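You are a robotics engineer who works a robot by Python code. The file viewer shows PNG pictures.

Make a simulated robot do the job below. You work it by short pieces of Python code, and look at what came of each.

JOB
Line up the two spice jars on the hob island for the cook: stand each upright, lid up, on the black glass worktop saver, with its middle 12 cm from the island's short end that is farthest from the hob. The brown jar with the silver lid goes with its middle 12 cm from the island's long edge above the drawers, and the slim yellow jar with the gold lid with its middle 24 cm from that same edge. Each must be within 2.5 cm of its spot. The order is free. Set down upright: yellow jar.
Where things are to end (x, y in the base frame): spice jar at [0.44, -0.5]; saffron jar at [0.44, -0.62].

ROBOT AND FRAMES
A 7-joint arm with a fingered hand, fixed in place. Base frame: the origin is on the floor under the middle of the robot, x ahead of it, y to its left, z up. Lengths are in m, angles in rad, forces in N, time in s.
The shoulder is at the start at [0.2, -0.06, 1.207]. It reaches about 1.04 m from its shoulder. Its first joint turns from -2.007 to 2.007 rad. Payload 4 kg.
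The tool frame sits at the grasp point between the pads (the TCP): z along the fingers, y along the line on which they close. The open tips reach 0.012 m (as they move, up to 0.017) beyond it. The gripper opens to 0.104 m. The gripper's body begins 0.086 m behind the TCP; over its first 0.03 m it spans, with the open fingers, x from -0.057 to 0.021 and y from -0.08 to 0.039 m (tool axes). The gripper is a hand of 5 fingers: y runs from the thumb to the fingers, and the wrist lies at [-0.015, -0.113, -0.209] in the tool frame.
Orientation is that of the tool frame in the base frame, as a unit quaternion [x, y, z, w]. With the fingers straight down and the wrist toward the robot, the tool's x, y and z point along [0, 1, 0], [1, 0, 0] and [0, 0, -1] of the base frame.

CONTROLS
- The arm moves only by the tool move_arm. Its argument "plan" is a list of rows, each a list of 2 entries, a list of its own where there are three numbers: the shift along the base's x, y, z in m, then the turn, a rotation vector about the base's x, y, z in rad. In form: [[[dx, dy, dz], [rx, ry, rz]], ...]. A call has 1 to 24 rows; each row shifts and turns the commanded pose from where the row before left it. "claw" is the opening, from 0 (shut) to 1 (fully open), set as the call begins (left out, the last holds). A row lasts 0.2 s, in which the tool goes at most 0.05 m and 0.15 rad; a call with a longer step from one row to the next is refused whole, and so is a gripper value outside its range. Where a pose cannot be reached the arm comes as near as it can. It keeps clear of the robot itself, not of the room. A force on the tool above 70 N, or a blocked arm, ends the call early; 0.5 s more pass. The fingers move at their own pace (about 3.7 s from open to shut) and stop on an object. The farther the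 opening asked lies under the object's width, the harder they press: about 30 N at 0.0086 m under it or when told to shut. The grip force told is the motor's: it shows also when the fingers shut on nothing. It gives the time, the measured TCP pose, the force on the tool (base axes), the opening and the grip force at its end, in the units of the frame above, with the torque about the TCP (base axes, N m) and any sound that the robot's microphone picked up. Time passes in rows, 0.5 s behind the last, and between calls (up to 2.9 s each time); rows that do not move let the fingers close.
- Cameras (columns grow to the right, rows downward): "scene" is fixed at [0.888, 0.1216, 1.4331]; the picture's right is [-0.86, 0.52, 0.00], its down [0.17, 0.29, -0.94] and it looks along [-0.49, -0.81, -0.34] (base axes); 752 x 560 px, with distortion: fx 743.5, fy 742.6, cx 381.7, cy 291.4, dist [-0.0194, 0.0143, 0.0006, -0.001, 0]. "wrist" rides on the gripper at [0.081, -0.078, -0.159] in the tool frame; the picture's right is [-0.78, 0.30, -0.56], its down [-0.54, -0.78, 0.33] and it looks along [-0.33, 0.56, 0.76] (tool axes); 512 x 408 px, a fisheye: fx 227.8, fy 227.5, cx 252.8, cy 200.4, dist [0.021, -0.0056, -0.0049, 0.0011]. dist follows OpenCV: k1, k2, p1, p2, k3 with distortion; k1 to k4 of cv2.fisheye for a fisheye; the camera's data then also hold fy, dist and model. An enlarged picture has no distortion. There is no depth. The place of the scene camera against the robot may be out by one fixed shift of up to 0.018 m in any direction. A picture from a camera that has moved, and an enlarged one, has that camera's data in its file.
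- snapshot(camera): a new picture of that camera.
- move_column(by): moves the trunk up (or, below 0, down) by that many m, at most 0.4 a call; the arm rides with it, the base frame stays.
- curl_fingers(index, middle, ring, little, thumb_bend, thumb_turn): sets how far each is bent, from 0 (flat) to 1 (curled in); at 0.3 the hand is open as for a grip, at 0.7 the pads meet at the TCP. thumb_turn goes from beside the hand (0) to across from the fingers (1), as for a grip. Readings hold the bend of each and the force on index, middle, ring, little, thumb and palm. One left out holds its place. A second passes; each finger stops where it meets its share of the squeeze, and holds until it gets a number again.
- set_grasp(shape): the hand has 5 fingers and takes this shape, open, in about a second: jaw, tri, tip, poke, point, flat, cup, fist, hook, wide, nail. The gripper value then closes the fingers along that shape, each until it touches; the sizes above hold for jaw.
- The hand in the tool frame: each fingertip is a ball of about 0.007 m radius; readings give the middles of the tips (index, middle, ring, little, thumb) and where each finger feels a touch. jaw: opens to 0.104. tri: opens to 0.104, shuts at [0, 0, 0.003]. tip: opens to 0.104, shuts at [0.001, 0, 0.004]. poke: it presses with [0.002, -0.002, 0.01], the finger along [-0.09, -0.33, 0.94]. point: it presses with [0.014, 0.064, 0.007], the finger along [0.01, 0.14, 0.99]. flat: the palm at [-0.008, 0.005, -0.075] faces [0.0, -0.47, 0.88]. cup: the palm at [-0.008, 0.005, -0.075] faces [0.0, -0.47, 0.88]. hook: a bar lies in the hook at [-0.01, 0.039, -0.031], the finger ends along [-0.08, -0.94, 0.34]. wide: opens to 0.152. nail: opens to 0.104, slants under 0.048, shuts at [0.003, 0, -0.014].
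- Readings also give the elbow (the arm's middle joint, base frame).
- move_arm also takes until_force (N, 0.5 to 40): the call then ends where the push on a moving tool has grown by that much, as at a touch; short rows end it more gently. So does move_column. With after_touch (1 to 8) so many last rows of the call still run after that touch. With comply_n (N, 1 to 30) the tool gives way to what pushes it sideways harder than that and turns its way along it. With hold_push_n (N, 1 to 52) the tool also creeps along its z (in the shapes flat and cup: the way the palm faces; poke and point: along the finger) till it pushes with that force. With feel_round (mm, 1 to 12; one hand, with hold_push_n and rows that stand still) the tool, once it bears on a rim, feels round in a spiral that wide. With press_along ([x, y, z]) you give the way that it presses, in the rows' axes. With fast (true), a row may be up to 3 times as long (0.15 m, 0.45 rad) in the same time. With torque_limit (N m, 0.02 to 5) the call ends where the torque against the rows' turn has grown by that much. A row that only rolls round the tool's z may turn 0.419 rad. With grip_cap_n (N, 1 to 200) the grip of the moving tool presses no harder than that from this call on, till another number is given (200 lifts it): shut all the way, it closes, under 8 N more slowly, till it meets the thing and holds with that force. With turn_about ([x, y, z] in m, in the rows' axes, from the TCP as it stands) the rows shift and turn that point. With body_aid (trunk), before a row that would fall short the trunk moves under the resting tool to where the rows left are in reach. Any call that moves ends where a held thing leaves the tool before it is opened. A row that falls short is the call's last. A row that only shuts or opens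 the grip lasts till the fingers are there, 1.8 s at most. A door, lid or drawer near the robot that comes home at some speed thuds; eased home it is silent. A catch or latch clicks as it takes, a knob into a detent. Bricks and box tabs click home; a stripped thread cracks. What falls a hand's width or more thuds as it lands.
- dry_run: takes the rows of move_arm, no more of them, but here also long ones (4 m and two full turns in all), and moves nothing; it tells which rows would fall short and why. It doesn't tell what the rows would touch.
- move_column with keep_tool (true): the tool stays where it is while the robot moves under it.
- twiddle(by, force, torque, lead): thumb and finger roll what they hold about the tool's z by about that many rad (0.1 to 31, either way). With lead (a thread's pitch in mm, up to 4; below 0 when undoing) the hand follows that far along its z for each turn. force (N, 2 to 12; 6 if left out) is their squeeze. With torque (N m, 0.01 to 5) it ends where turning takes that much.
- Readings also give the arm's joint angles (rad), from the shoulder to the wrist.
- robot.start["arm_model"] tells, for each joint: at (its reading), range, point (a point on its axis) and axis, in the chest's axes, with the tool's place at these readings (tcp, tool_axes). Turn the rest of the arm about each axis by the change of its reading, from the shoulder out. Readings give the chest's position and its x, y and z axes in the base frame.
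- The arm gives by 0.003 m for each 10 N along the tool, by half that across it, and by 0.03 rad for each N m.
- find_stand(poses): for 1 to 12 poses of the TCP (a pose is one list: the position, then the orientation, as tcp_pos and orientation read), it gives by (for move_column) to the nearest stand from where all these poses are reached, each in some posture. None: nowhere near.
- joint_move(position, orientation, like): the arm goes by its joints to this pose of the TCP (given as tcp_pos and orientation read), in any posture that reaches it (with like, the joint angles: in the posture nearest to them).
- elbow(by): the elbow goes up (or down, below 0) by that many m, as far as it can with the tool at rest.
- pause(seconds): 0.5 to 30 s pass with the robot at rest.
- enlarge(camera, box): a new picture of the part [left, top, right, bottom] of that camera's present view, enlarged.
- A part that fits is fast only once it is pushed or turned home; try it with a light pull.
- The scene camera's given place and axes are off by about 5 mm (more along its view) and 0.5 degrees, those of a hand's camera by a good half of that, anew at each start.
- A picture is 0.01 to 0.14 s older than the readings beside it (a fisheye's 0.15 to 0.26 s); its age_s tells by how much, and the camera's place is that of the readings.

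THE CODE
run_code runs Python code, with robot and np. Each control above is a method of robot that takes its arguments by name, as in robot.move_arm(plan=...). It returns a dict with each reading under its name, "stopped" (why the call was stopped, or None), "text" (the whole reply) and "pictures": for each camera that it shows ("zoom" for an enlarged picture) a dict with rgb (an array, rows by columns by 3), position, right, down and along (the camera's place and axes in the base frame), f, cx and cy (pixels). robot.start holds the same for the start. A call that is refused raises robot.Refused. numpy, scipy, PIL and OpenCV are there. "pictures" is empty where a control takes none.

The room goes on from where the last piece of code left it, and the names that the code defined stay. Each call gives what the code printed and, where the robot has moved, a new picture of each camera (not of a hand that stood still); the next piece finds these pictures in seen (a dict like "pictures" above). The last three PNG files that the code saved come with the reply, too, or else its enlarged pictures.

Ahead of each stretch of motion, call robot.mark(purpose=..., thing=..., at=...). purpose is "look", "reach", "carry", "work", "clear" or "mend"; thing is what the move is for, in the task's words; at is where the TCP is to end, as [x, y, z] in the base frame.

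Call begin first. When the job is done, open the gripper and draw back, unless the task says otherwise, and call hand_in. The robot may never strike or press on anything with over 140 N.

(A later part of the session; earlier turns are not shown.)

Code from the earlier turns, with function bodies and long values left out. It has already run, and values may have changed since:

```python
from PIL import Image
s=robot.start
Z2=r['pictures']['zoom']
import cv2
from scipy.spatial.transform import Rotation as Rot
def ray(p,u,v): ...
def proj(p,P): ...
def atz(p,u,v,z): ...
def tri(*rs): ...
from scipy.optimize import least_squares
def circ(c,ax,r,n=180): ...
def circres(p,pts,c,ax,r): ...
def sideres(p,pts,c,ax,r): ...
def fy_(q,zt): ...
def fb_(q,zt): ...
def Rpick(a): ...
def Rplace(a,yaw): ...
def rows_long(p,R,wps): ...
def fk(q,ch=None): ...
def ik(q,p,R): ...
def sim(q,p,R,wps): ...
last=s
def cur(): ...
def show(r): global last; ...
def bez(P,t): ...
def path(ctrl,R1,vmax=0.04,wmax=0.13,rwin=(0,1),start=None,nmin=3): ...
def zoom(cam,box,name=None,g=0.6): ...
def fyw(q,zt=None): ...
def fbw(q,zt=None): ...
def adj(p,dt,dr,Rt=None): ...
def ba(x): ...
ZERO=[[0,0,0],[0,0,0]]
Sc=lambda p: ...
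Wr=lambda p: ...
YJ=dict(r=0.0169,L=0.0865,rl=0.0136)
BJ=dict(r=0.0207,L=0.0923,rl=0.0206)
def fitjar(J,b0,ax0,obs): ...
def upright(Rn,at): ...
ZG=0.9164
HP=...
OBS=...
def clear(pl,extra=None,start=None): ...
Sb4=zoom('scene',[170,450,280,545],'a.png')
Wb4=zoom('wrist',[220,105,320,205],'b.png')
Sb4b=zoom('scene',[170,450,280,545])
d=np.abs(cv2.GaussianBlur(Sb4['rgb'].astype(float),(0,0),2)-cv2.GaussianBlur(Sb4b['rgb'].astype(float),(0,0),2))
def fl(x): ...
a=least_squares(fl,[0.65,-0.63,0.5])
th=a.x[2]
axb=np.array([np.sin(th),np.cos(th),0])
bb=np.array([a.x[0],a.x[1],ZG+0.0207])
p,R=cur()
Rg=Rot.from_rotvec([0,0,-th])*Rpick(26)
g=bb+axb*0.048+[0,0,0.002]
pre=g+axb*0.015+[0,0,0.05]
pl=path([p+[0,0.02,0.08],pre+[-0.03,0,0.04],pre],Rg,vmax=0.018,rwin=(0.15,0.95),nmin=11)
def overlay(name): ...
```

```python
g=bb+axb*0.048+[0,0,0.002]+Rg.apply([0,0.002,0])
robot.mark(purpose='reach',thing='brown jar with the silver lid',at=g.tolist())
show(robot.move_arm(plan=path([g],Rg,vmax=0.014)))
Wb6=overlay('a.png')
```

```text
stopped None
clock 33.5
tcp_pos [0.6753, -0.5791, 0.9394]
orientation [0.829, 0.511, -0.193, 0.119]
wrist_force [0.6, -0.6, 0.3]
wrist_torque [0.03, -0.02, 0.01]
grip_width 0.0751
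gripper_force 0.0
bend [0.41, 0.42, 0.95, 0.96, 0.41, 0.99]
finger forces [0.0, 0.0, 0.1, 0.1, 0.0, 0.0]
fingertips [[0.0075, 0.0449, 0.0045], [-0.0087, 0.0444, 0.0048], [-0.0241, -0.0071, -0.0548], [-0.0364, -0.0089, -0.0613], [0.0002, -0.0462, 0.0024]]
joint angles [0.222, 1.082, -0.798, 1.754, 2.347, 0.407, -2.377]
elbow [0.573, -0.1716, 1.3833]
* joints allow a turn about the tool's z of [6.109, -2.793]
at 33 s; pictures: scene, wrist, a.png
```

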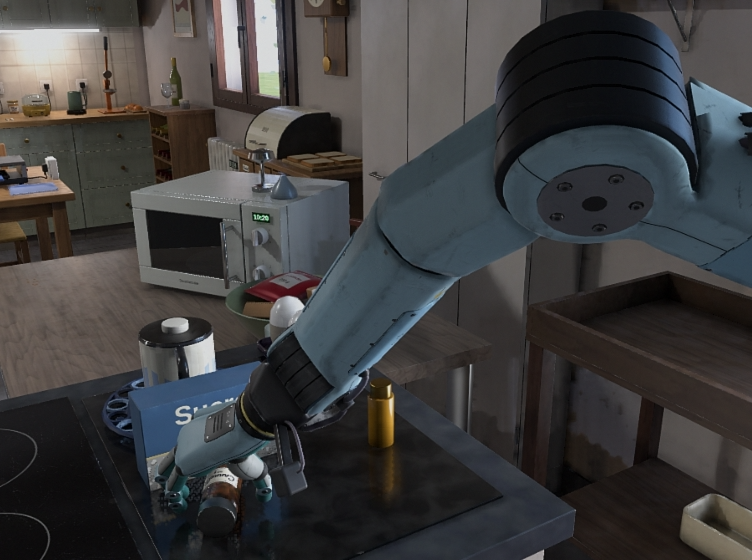

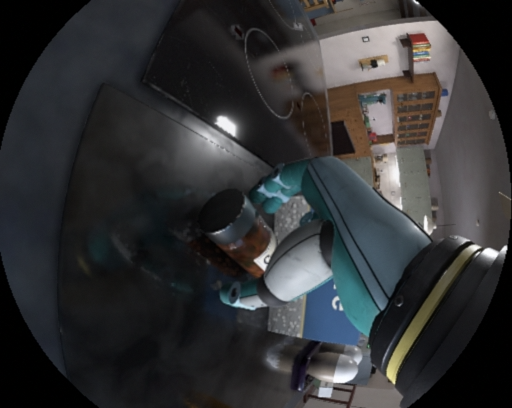

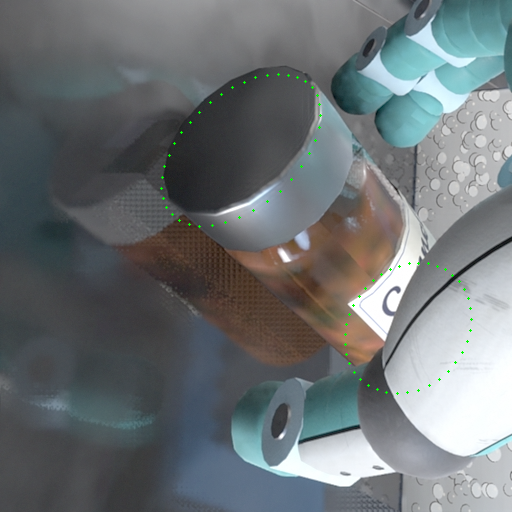

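```python
show(robot.move_arm(plan=[ZERO]*2,claw=0.0,grip_cap_n=17))
Wb7=zoom('wrist',[180,165,300,285],'a.png');Sb7=zoom('scene',[160,450,290,547],'b.png')
```

```text
stopped None
clock 36.1
tcp_pos [0.6754, -0.5793, 0.9394]
orientation [0.828, 0.513, -0.193, 0.119]
wrist_force [-0.9, -0.2, -0.7]
wrist_torque [-0.05, -0.03, 0.04]
grip_width 0.0335
gripper_force 16.8
bend [0.57, 0.57, 1.0, 1.0, 0.56, 1.0]
finger forces [8.4, 7.6, 0.0, 0.1, 16.0, 0.1]
fingertips [[0.0093, 0.0241, 0.0041], [-0.0086, 0.0238, 0.0039], [-0.0239, -0.0069, -0.0617], [-0.0359, -0.0069, -0.0676], [0.0002, -0.0272, 0.003]]
joint angles [0.222, 1.082, -0.799, 1.754, 2.349, 0.407, -2.377]
elbow [0.5751, -0.1734, 1.3825]
* mean force [0.23, -0.01, 0.04]
* touch [[0.0092, 0.0187, 0.0036], [-0.0086, 0.0193, 0.0052], None, None, [0.0001, -0.0218, 0.0027]]
* joints allow a turn about the tool's z of [6.109, -2.793]
at 36 s; pictures: scene, wrist, a.png, b.png
```

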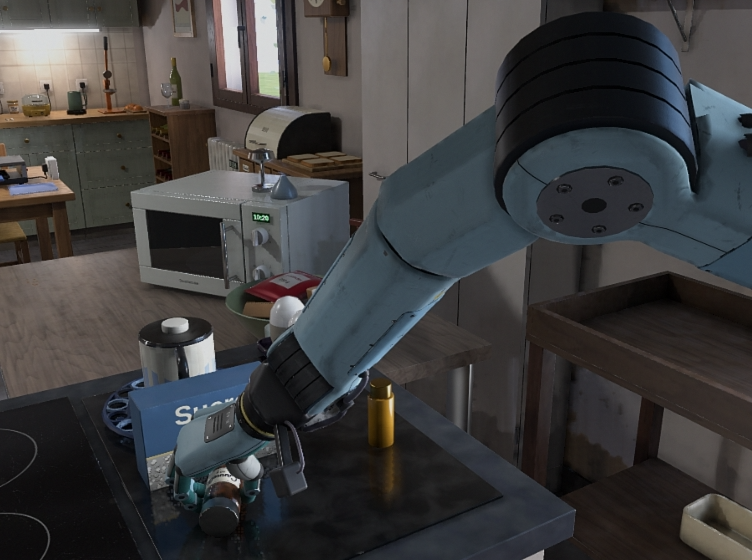

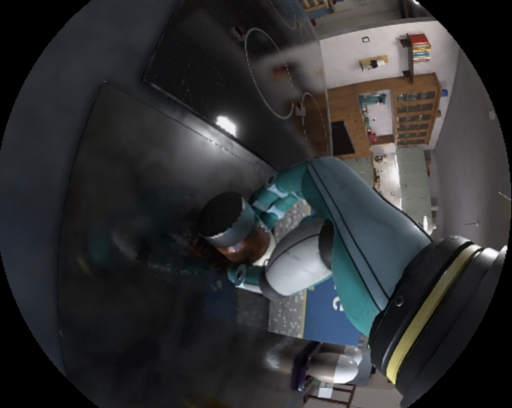

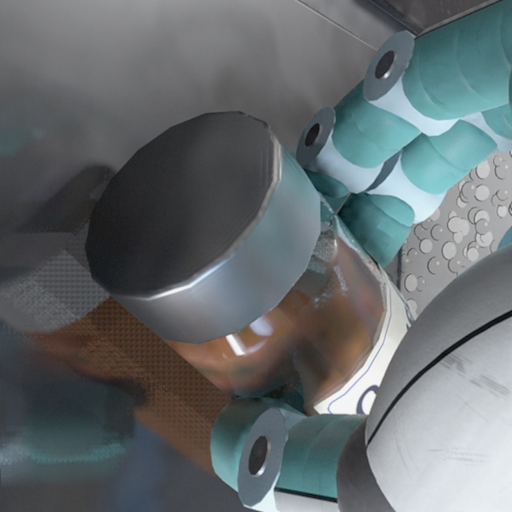

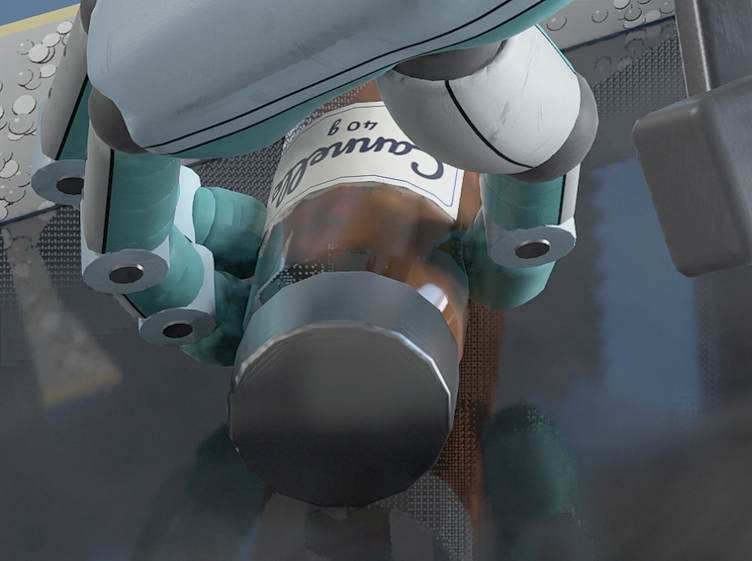

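```python
p,R=cur();bt=R.inv().apply(bb-p);at=R.inv().apply(axb);print(bt,at)
bt[1]=-0.0015;at[1]=0;at/=np.linalg.norm(at)
OBS.pop('brown',None)
Rp=upright(Rplace(26,-65),at);tp=np.array([0.44,-0.50,ZG+0.02])-Rp.apply(bt);print(tp)
pl=path([p+[0,0.04,0.12],[0.48,-0.47,1.07],tp],Rp,rwin=(0.1,0.97),wmax=0.13);print(len(pl))
jar=np.vstack([circ(bt+at*l,at,BJ['r'],12) for l in(0,0.04,BJ['L'])])
clear(pl,jar)
q,S=p.copy(),R;mn=1
for d,w in pl:
    q=q+d;S=Rot.from_rotvec(w)*S;X=S.apply(np.vstack([HP,jar]))+q
    for k in('yellow','box'):
        l,h=OBS[k];mn=min(mn,np.linalg.norm(np.maximum(np.maximum(l-X,X-h),0),axis=1).min())
t=robot.dry_run(plan=pl+[[[0,0,-0.025],[0,0,0]]])['text'];print(t,mn)
if mn>0.025 and 'every row is in reach' in t:
    robot.mark(purpose='carry',thing='brown jar with the silver lid',at=(tp-[0,0,0.02]).tolist())
    show(robot.move_arm(plan=pl))
    Wb8=zoom('wrist',[180,165,300,285],'a.png')
    u,v=proj(s['pictures']['scene'],tp)[0];Sb8=zoom('scene',[int(u-85),int(v-60),int(u+85),int(v+75)],'b.png')
```

```text
[-0.0433  0.0004  0.0239] [ 0.8972 -0.0035 -0.4416]
[ 0.4385 -0.5023  0.9858]
20
box [ 28  32  37  41  47  54  61  67  72  75  81  93 108 125 140 145 149 152
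 154 154]
eggs [242 244 246 248 248 248 244 236 225 216 205 198 193 186 181 178 179 180
 180 179]
top [ 8 19 31 41 50 58 64 69 72 73 72 69 65 60 53 46 38 32 25 20]
yellow [148 148 147 141 134 125 115 107 101  97  82  73  51  32  25  26  27  27
  26  25]
every row is in reach
fingertips at the last pose, as now bent (base frame): [[0.455, -0.522, 0.967], [0.448, -0.526, 0.951], [0.375, -0.525, 0.967], [0.366, -0.53, 0.958], [0.429, -0.478, 0.959]] 0.02466693239344083
at 36 s; pictures: scene, wrist
```

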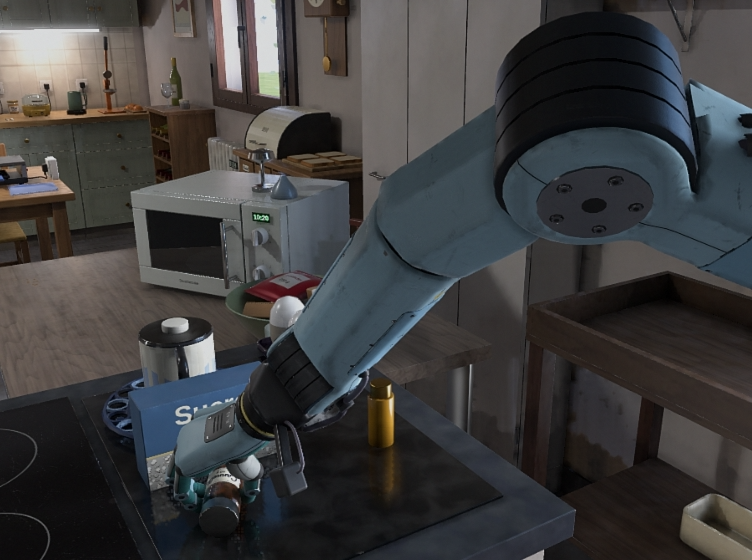

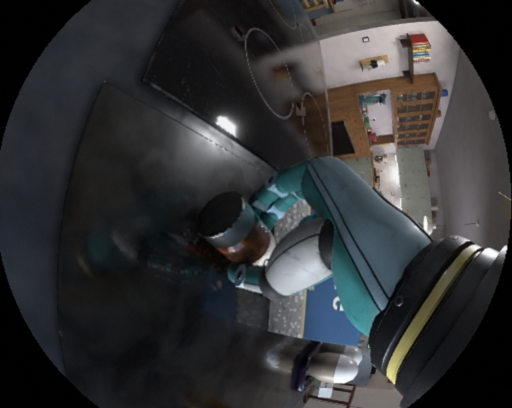

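```python
Rp=upright(Rplace(26,-76),at);tp=np.array([0.44,-0.50,ZG+0.02])-Rp.apply(bt);print(tp)
pl=path([p+[0,0.04,0.12],[0.48,-0.45,1.07],tp],Rp,rwin=(0.1,0.97),wmax=0.13);print(len(pl))
clear(pl,jar)
q,S=p.copy(),R;mn=1
for d,w in pl:
    q=q+d;S=Rot.from_rotvec(w)*S;X=S.apply(np.vstack([HP,jar]))+q
    for k in('yellow','box'):
        l,h=OBS[k];mn=min(mn,np.linalg.norm(np.maximum(np.maximum(l-X,X-h),0),axis=1).min())
t=robot.dry_run(plan=pl+[[[0,0,-0.025],[0,0,0]]])['text'];print(t,mn)
if mn>0.025 and 'every row is in reach' in t:
    robot.mark(purpose='carry',thing='brown jar with the silver lid',at=(tp-[0,0,0.02]).tolist())
    show(robot.move_arm(plan=pl))
    Wb8=zoom('wrist',[180,165,300,285],'a.png')
    u,v=proj(s['pictures']['scene'],tp)[0];Sb8=zoom('scene',[int(u-85),int(v-60),int(u+85),int(v+75)],'b.png')
```

```text
[ 0.4381 -0.502   0.9858]
21
box [ 28  32  37  41  47  55  63  71  77  82  88  99 114 131 144 151 154 155
 156 155 155]
eggs [242 244 246 248 250 250 249 242 232 224 218 213 212 212 207 204 205 207
 208 208 206]
top [ 8 18 29 39 48 56 62 67 71 73 73 71 68 63 58 51 44 37 31 25 20]
yellow [148 148 147 143 136 128 121 114 110 107  94  85  63  46  38  37  37  37
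  38  38  37]
every row is in reach
fingertips at the last pose, as now bent (base frame): [[0.451, -0.525, 0.967], [0.443, -0.526, 0.951], [0.372, -0.512, 0.967], [0.361, -0.515, 0.959], [0.434, -0.476, 0.96]] 0.027800765502794977
stopped None
clock 40.9
tcp_pos [0.4376, -0.5039, 0.9865]
orientation [0.843, 0.101, 0.525, -0.063]
wrist_force [0.0, -0.5, -1.9]
wrist_torque [0.02, -0.01, -0.01]
grip_width 0.0341
gripper_force 17.1
bend [0.57, 0.58, 1.0, 1.0, 0.55, 1.0]
finger forces [9.3, 7.9, 0.0, 0.0, 17.2, 0.1]
fingertips [[0.0067, 0.0242, 0.0039], [-0.0092, 0.0233, 0.0042], [-0.0251, -0.0048, -0.0664], [-0.0366, -0.0058, -0.0695], [0.001, -0.0274, 0.0034]]
joint angles [1.117, 0.96, -0.435, 2.295, 2.182, 1.536, -1.703]
elbow [0.3446, -0.3954, 1.4198]
* touch [[0.0068, 0.0186, 0.0035], [-0.0081, 0.0189, 0.0054], None, None, [-0.0008, -0.0225, 0.0031]]
* joints allow a turn about the tool's z of [4.189, -1.571]
at 41 s; pictures: scene, wrist, a.png, b.png
```

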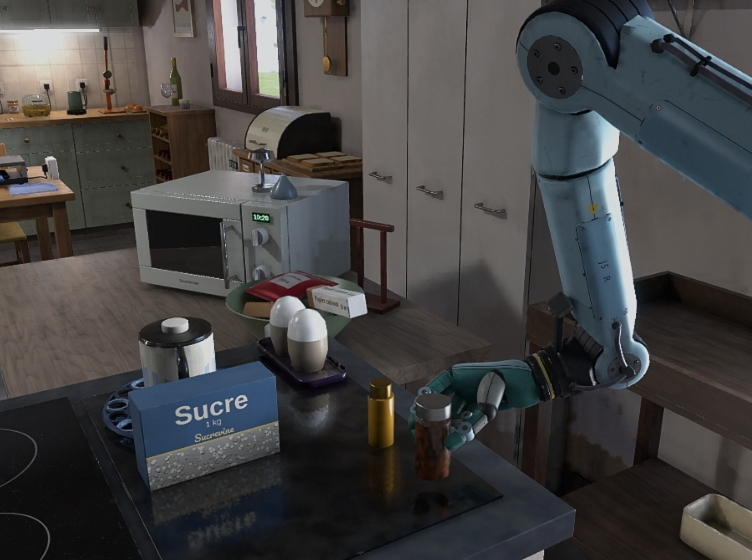

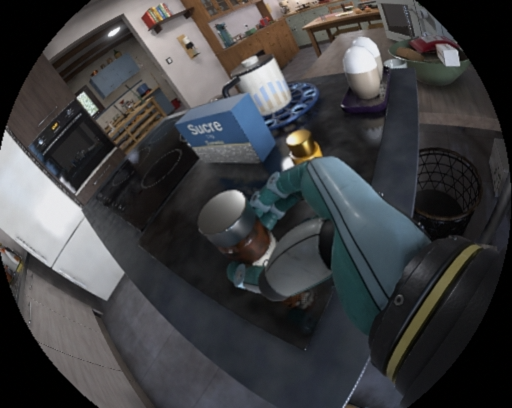

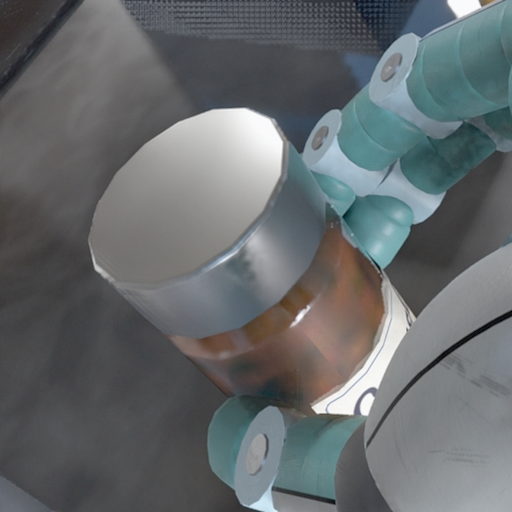

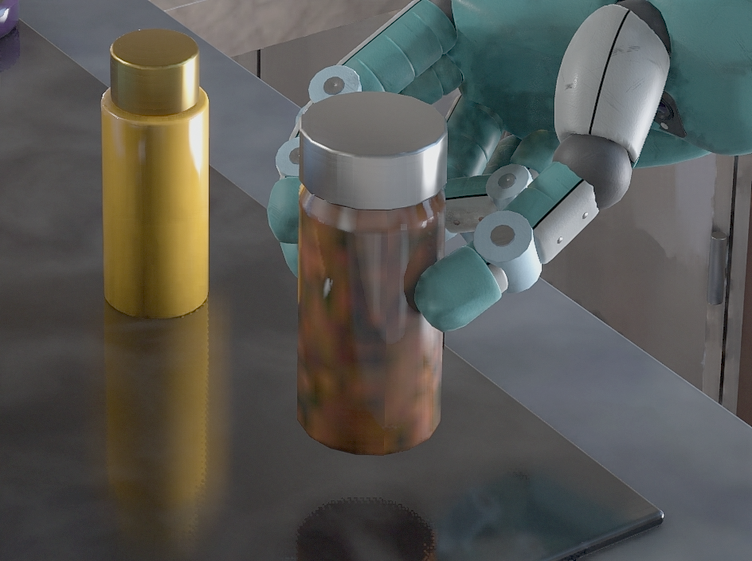

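```python
b,ax=fitjar(BJ,[0.44,-0.5,0.937],[0,0,1],[(Wr(Wb8),'top',[(89,240),(105,190),(150,140),(215,109),(270,118),(286,170),(250,235),(200,272),(140,290),(100,275)]),(Wr(Wb8),'side',[(180,349),(220,391),(360,243),(400,295)]),(Sc(Sb8),'top',[(301,122),(325,98),(375,91),(425,101),(447,126),(420,150),(370,157),(320,145)]),(Sc(Sb8),'side',[(299,230),(298,320),(298,410),(445,230),(442,350),(441,410)]),(Sc(Sb8),'bot',[(320,446),(370,456),(415,448)])])
p,R=cur();bt2=R.inv().apply(b-p);at2=R.inv().apply(ax);print(b,ax,bt2,at2)
if ax[2]>np.cos(0.08):
    am=(at+at2)/np.linalg.norm(at+at2);Rn=upright(R,am)
    tp=np.array([0.44,-0.50,ZG-0.005])-Rn.apply(bt2)
    robot.mark(purpose='carry',thing='brown jar with the silver lid',at=(tp+[0,0,0.005]).tolist())
    show(robot.move_arm(plan=path([tp],Rn,vmax=0.0045,rwin=(0,0.6)),until_force=2.5))
    Sb9=zoom('scene',[355,370,525,515],'b.png')
```

```text
res 0.0018034986278349895
[ 0.4408 -0.4986  0.9374] [-0.0094 -0.0391  0.9992] [-0.0422 -0.0044  0.0256] [ 0.8887  0.0356 -0.4572]
stopped stopped in row 8: the force on the tool changed by as much as was asked; the commanded pose now lies on the row's line, as far along as the tool got
clock 43.0
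tcp_pos [0.4373, -0.5038, 0.966]
orientation [0.845, 0.106, 0.522, -0.056]
wrist_force [-0.4, 0.1, -1.5]
wrist_torque [0.0, 0.0, 0.0]
grip_width 0.0329
gripper_force 17.0
bend [0.57, 0.58, 1.0, 1.0, 0.56, 1.0]
finger forces [7.9, 8.2, 0.0, 0.1, 16.4, 0.1]
fingertips [[0.0092, 0.0223, 0.004], [-0.0092, 0.0233, 0.0042], [-0.0251, -0.0048, -0.0664], [-0.0366, -0.0058, -0.0695], [0.0001, -0.0266, 0.003]]
joint angles [1.126, 1.009, -0.421, 2.279, 2.206, 1.557, -1.744]
elbow [0.3496, -0.4076, 1.4024]
* touch [[0.0085, 0.0191, 0.0045], [-0.0083, 0.0189, 0.0052], None, None, [0.0004, -0.0222, 0.003]]
* joints allow a turn about the tool's z of [4.363, -1.571]
* stopped in row 8 the force on the tool changed by as much as was asked; the commanded pose now lies on the row's line, as far along as the tool got
at 43 s; pictures: scene, wrist, b.png
```

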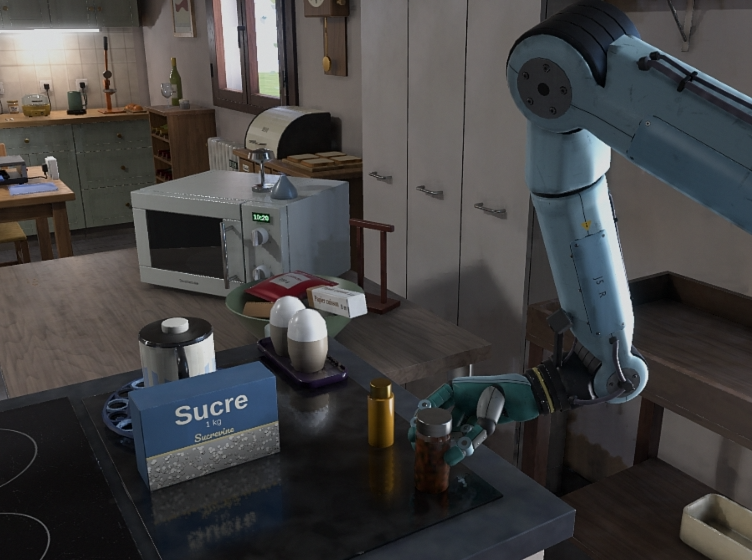

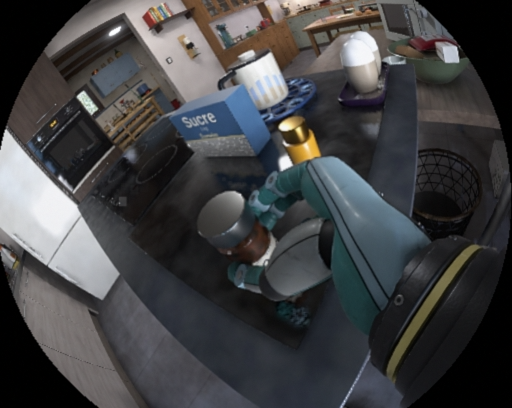

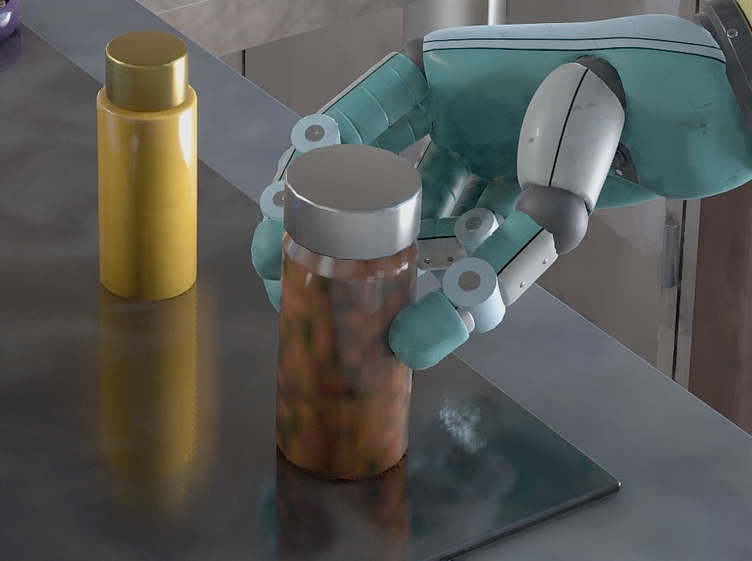

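```python
p,R=cur();back=-R.apply([0,0,1.]);back[2]=0;back/=np.linalg.norm(back)
end=p+back*0.075+[0,0,0.12]
pl=path([p+back*0.05+[0,0,0.04],end],R,vmax=0.028)
t=robot.dry_run(plan=pl)['text'];print(t)
robot.mark(purpose='clear',thing='brown jar with the silver lid',at=end.tolist())
show(robot.move_arm(plan=[ZERO],claw=0.75))
if 'every row is in reach' in t and max(last['finger forces'])<0.3 and last['grip_width']>0.07:
    show(robot.move_arm(plan=pl))
Sf=zoom('scene',[340,365,590,555],'b.png');Sg=zoom('scene',[90,280,420,520],'c.png')
```

```text
every row is in reach
fingertips at the last pose, as now bent (base frame): [[0.377, -0.541, 1.094], [0.369, -0.543, 1.078], [0.295, -0.532, 1.095], [0.286, -0.534, 1.086], [0.36, -0.494, 1.086]]
stopped None
clock 44.8
tcp_pos [0.4369, -0.5058, 0.9669]
orientation [0.844, 0.105, 0.523, -0.056]
wrist_force [-0.1, -0.3, 0.4]
wrist_torque [-0.01, -0.01, 0.01]
grip_width 0.079
gripper_force 0.1
bend [0.4, 0.4, 0.95, 0.97, 0.4, 0.99]
finger forces [0.0, 0.1, 0.0, 0.2, 0.1, 0.0]
fingertips [[0.0093, 0.0449, 0.0044], [-0.009, 0.046, 0.0039], [-0.025, -0.0077, -0.0553], [-0.0378, -0.0082, -0.063], [0.0, -0.0474, 0.0025]]
joint angles [1.126, 1.011, -0.421, 2.276, 2.206, 1.559, -1.742]
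elbow [0.3484, -0.4075, 1.4019]
* mean force [0.12, 0.02, 0.03]
* joints allow a turn about the tool's z of [4.363, -1.571]
stopped None
clock 46.8
tcp_pos [0.3633, -0.5206, 1.0893]
orientation [0.845, 0.106, 0.522, -0.056]
wrist_force [-0.4, -0.3, -0.7]
wrist_torque [-0.04, 0.0, -0.03]
grip_width 0.0791
gripper_force 0.1
bend [0.4, 0.4, 0.95, 0.96, 0.4, 0.99]
finger forces [0.0, 0.0, 0.1, 0.1, 0.0, 0.1]
fingertips [[0.0092, 0.0454, 0.0037], [-0.009, 0.046, 0.0039], [-0.025, -0.0077, -0.0553], [-0.037, -0.0086, -0.0624], [0.0, -0.0474, 0.0025]]
joint angles [1.189, 0.728, -0.604, 2.311, 1.916, 1.51, -1.553]
elbow [0.2957, -0.3531, 1.5021]
* joints allow a turn about the tool's z of [4.014, -1.92]
at 47 s; pictures: scene, wrist, b.png, c.png
```

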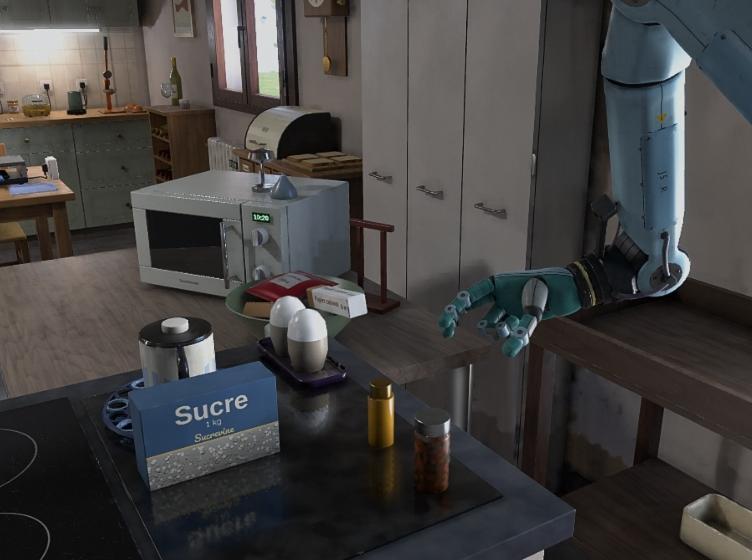

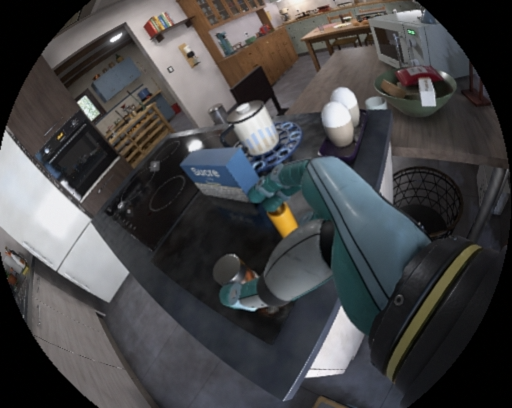

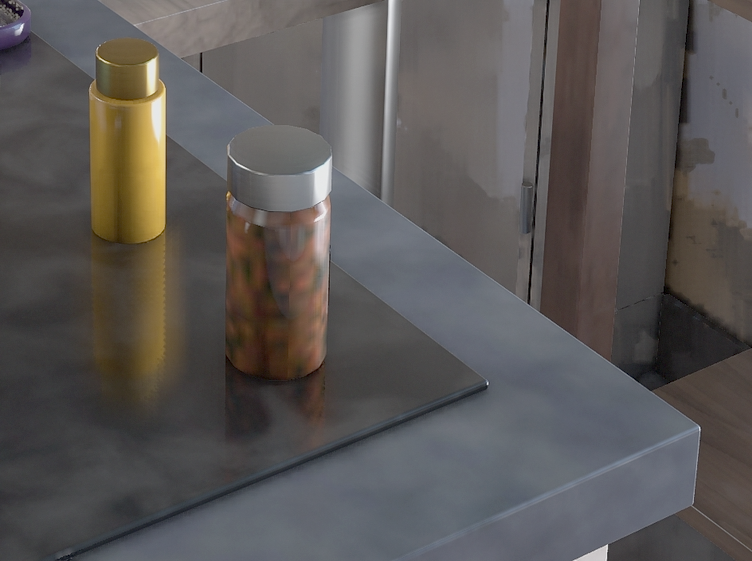

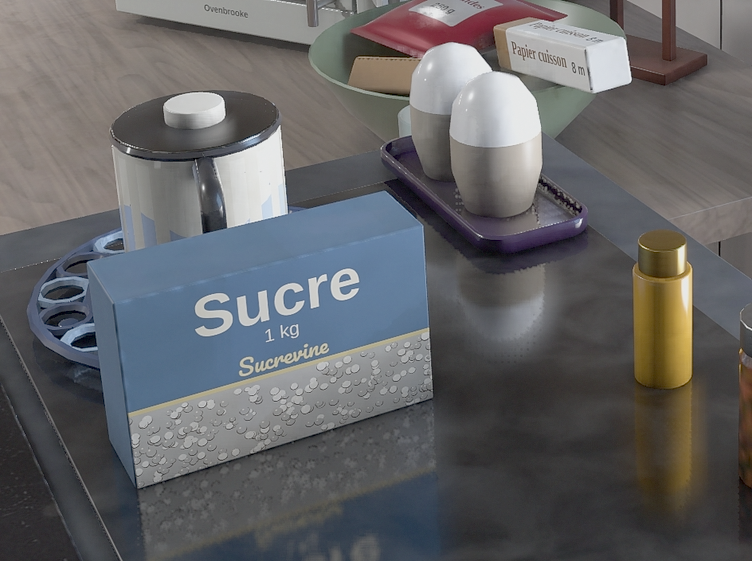

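```python
S=Sc(Sf);c=atz(S,699,427,ZG-0.005)
for n,uv,h in(('yellow',(126,52),YJ['L']),('brown',(279,149),BJ['L'])):
    X=atz(S,*uv,ZG+h);print(n,X,'from short end',X[0]-c[0],'from long edge',c[1]-X[1])
print('box corner now',atz(Sc(Sg),138,489,ZG),'before',atz(Sc(Z2),126,429,ZG))
```

```text
yellow [ 0.4399 -0.6197  1.0029] from short end 0.11583139337562498 from long edge 0.24161743685146292
brown [ 0.4386 -0.5038  1.0087] from short end 0.11459578468476239 from long edge 0.1256454386995109
box corner now [ 0.7335 -0.6657  0.9164] before [ 0.7334 -0.6667  0.9164]
at 47 s; pictures: none, as the robot has not moved
```

Request:
hand_in()

```text
Handed in.
```

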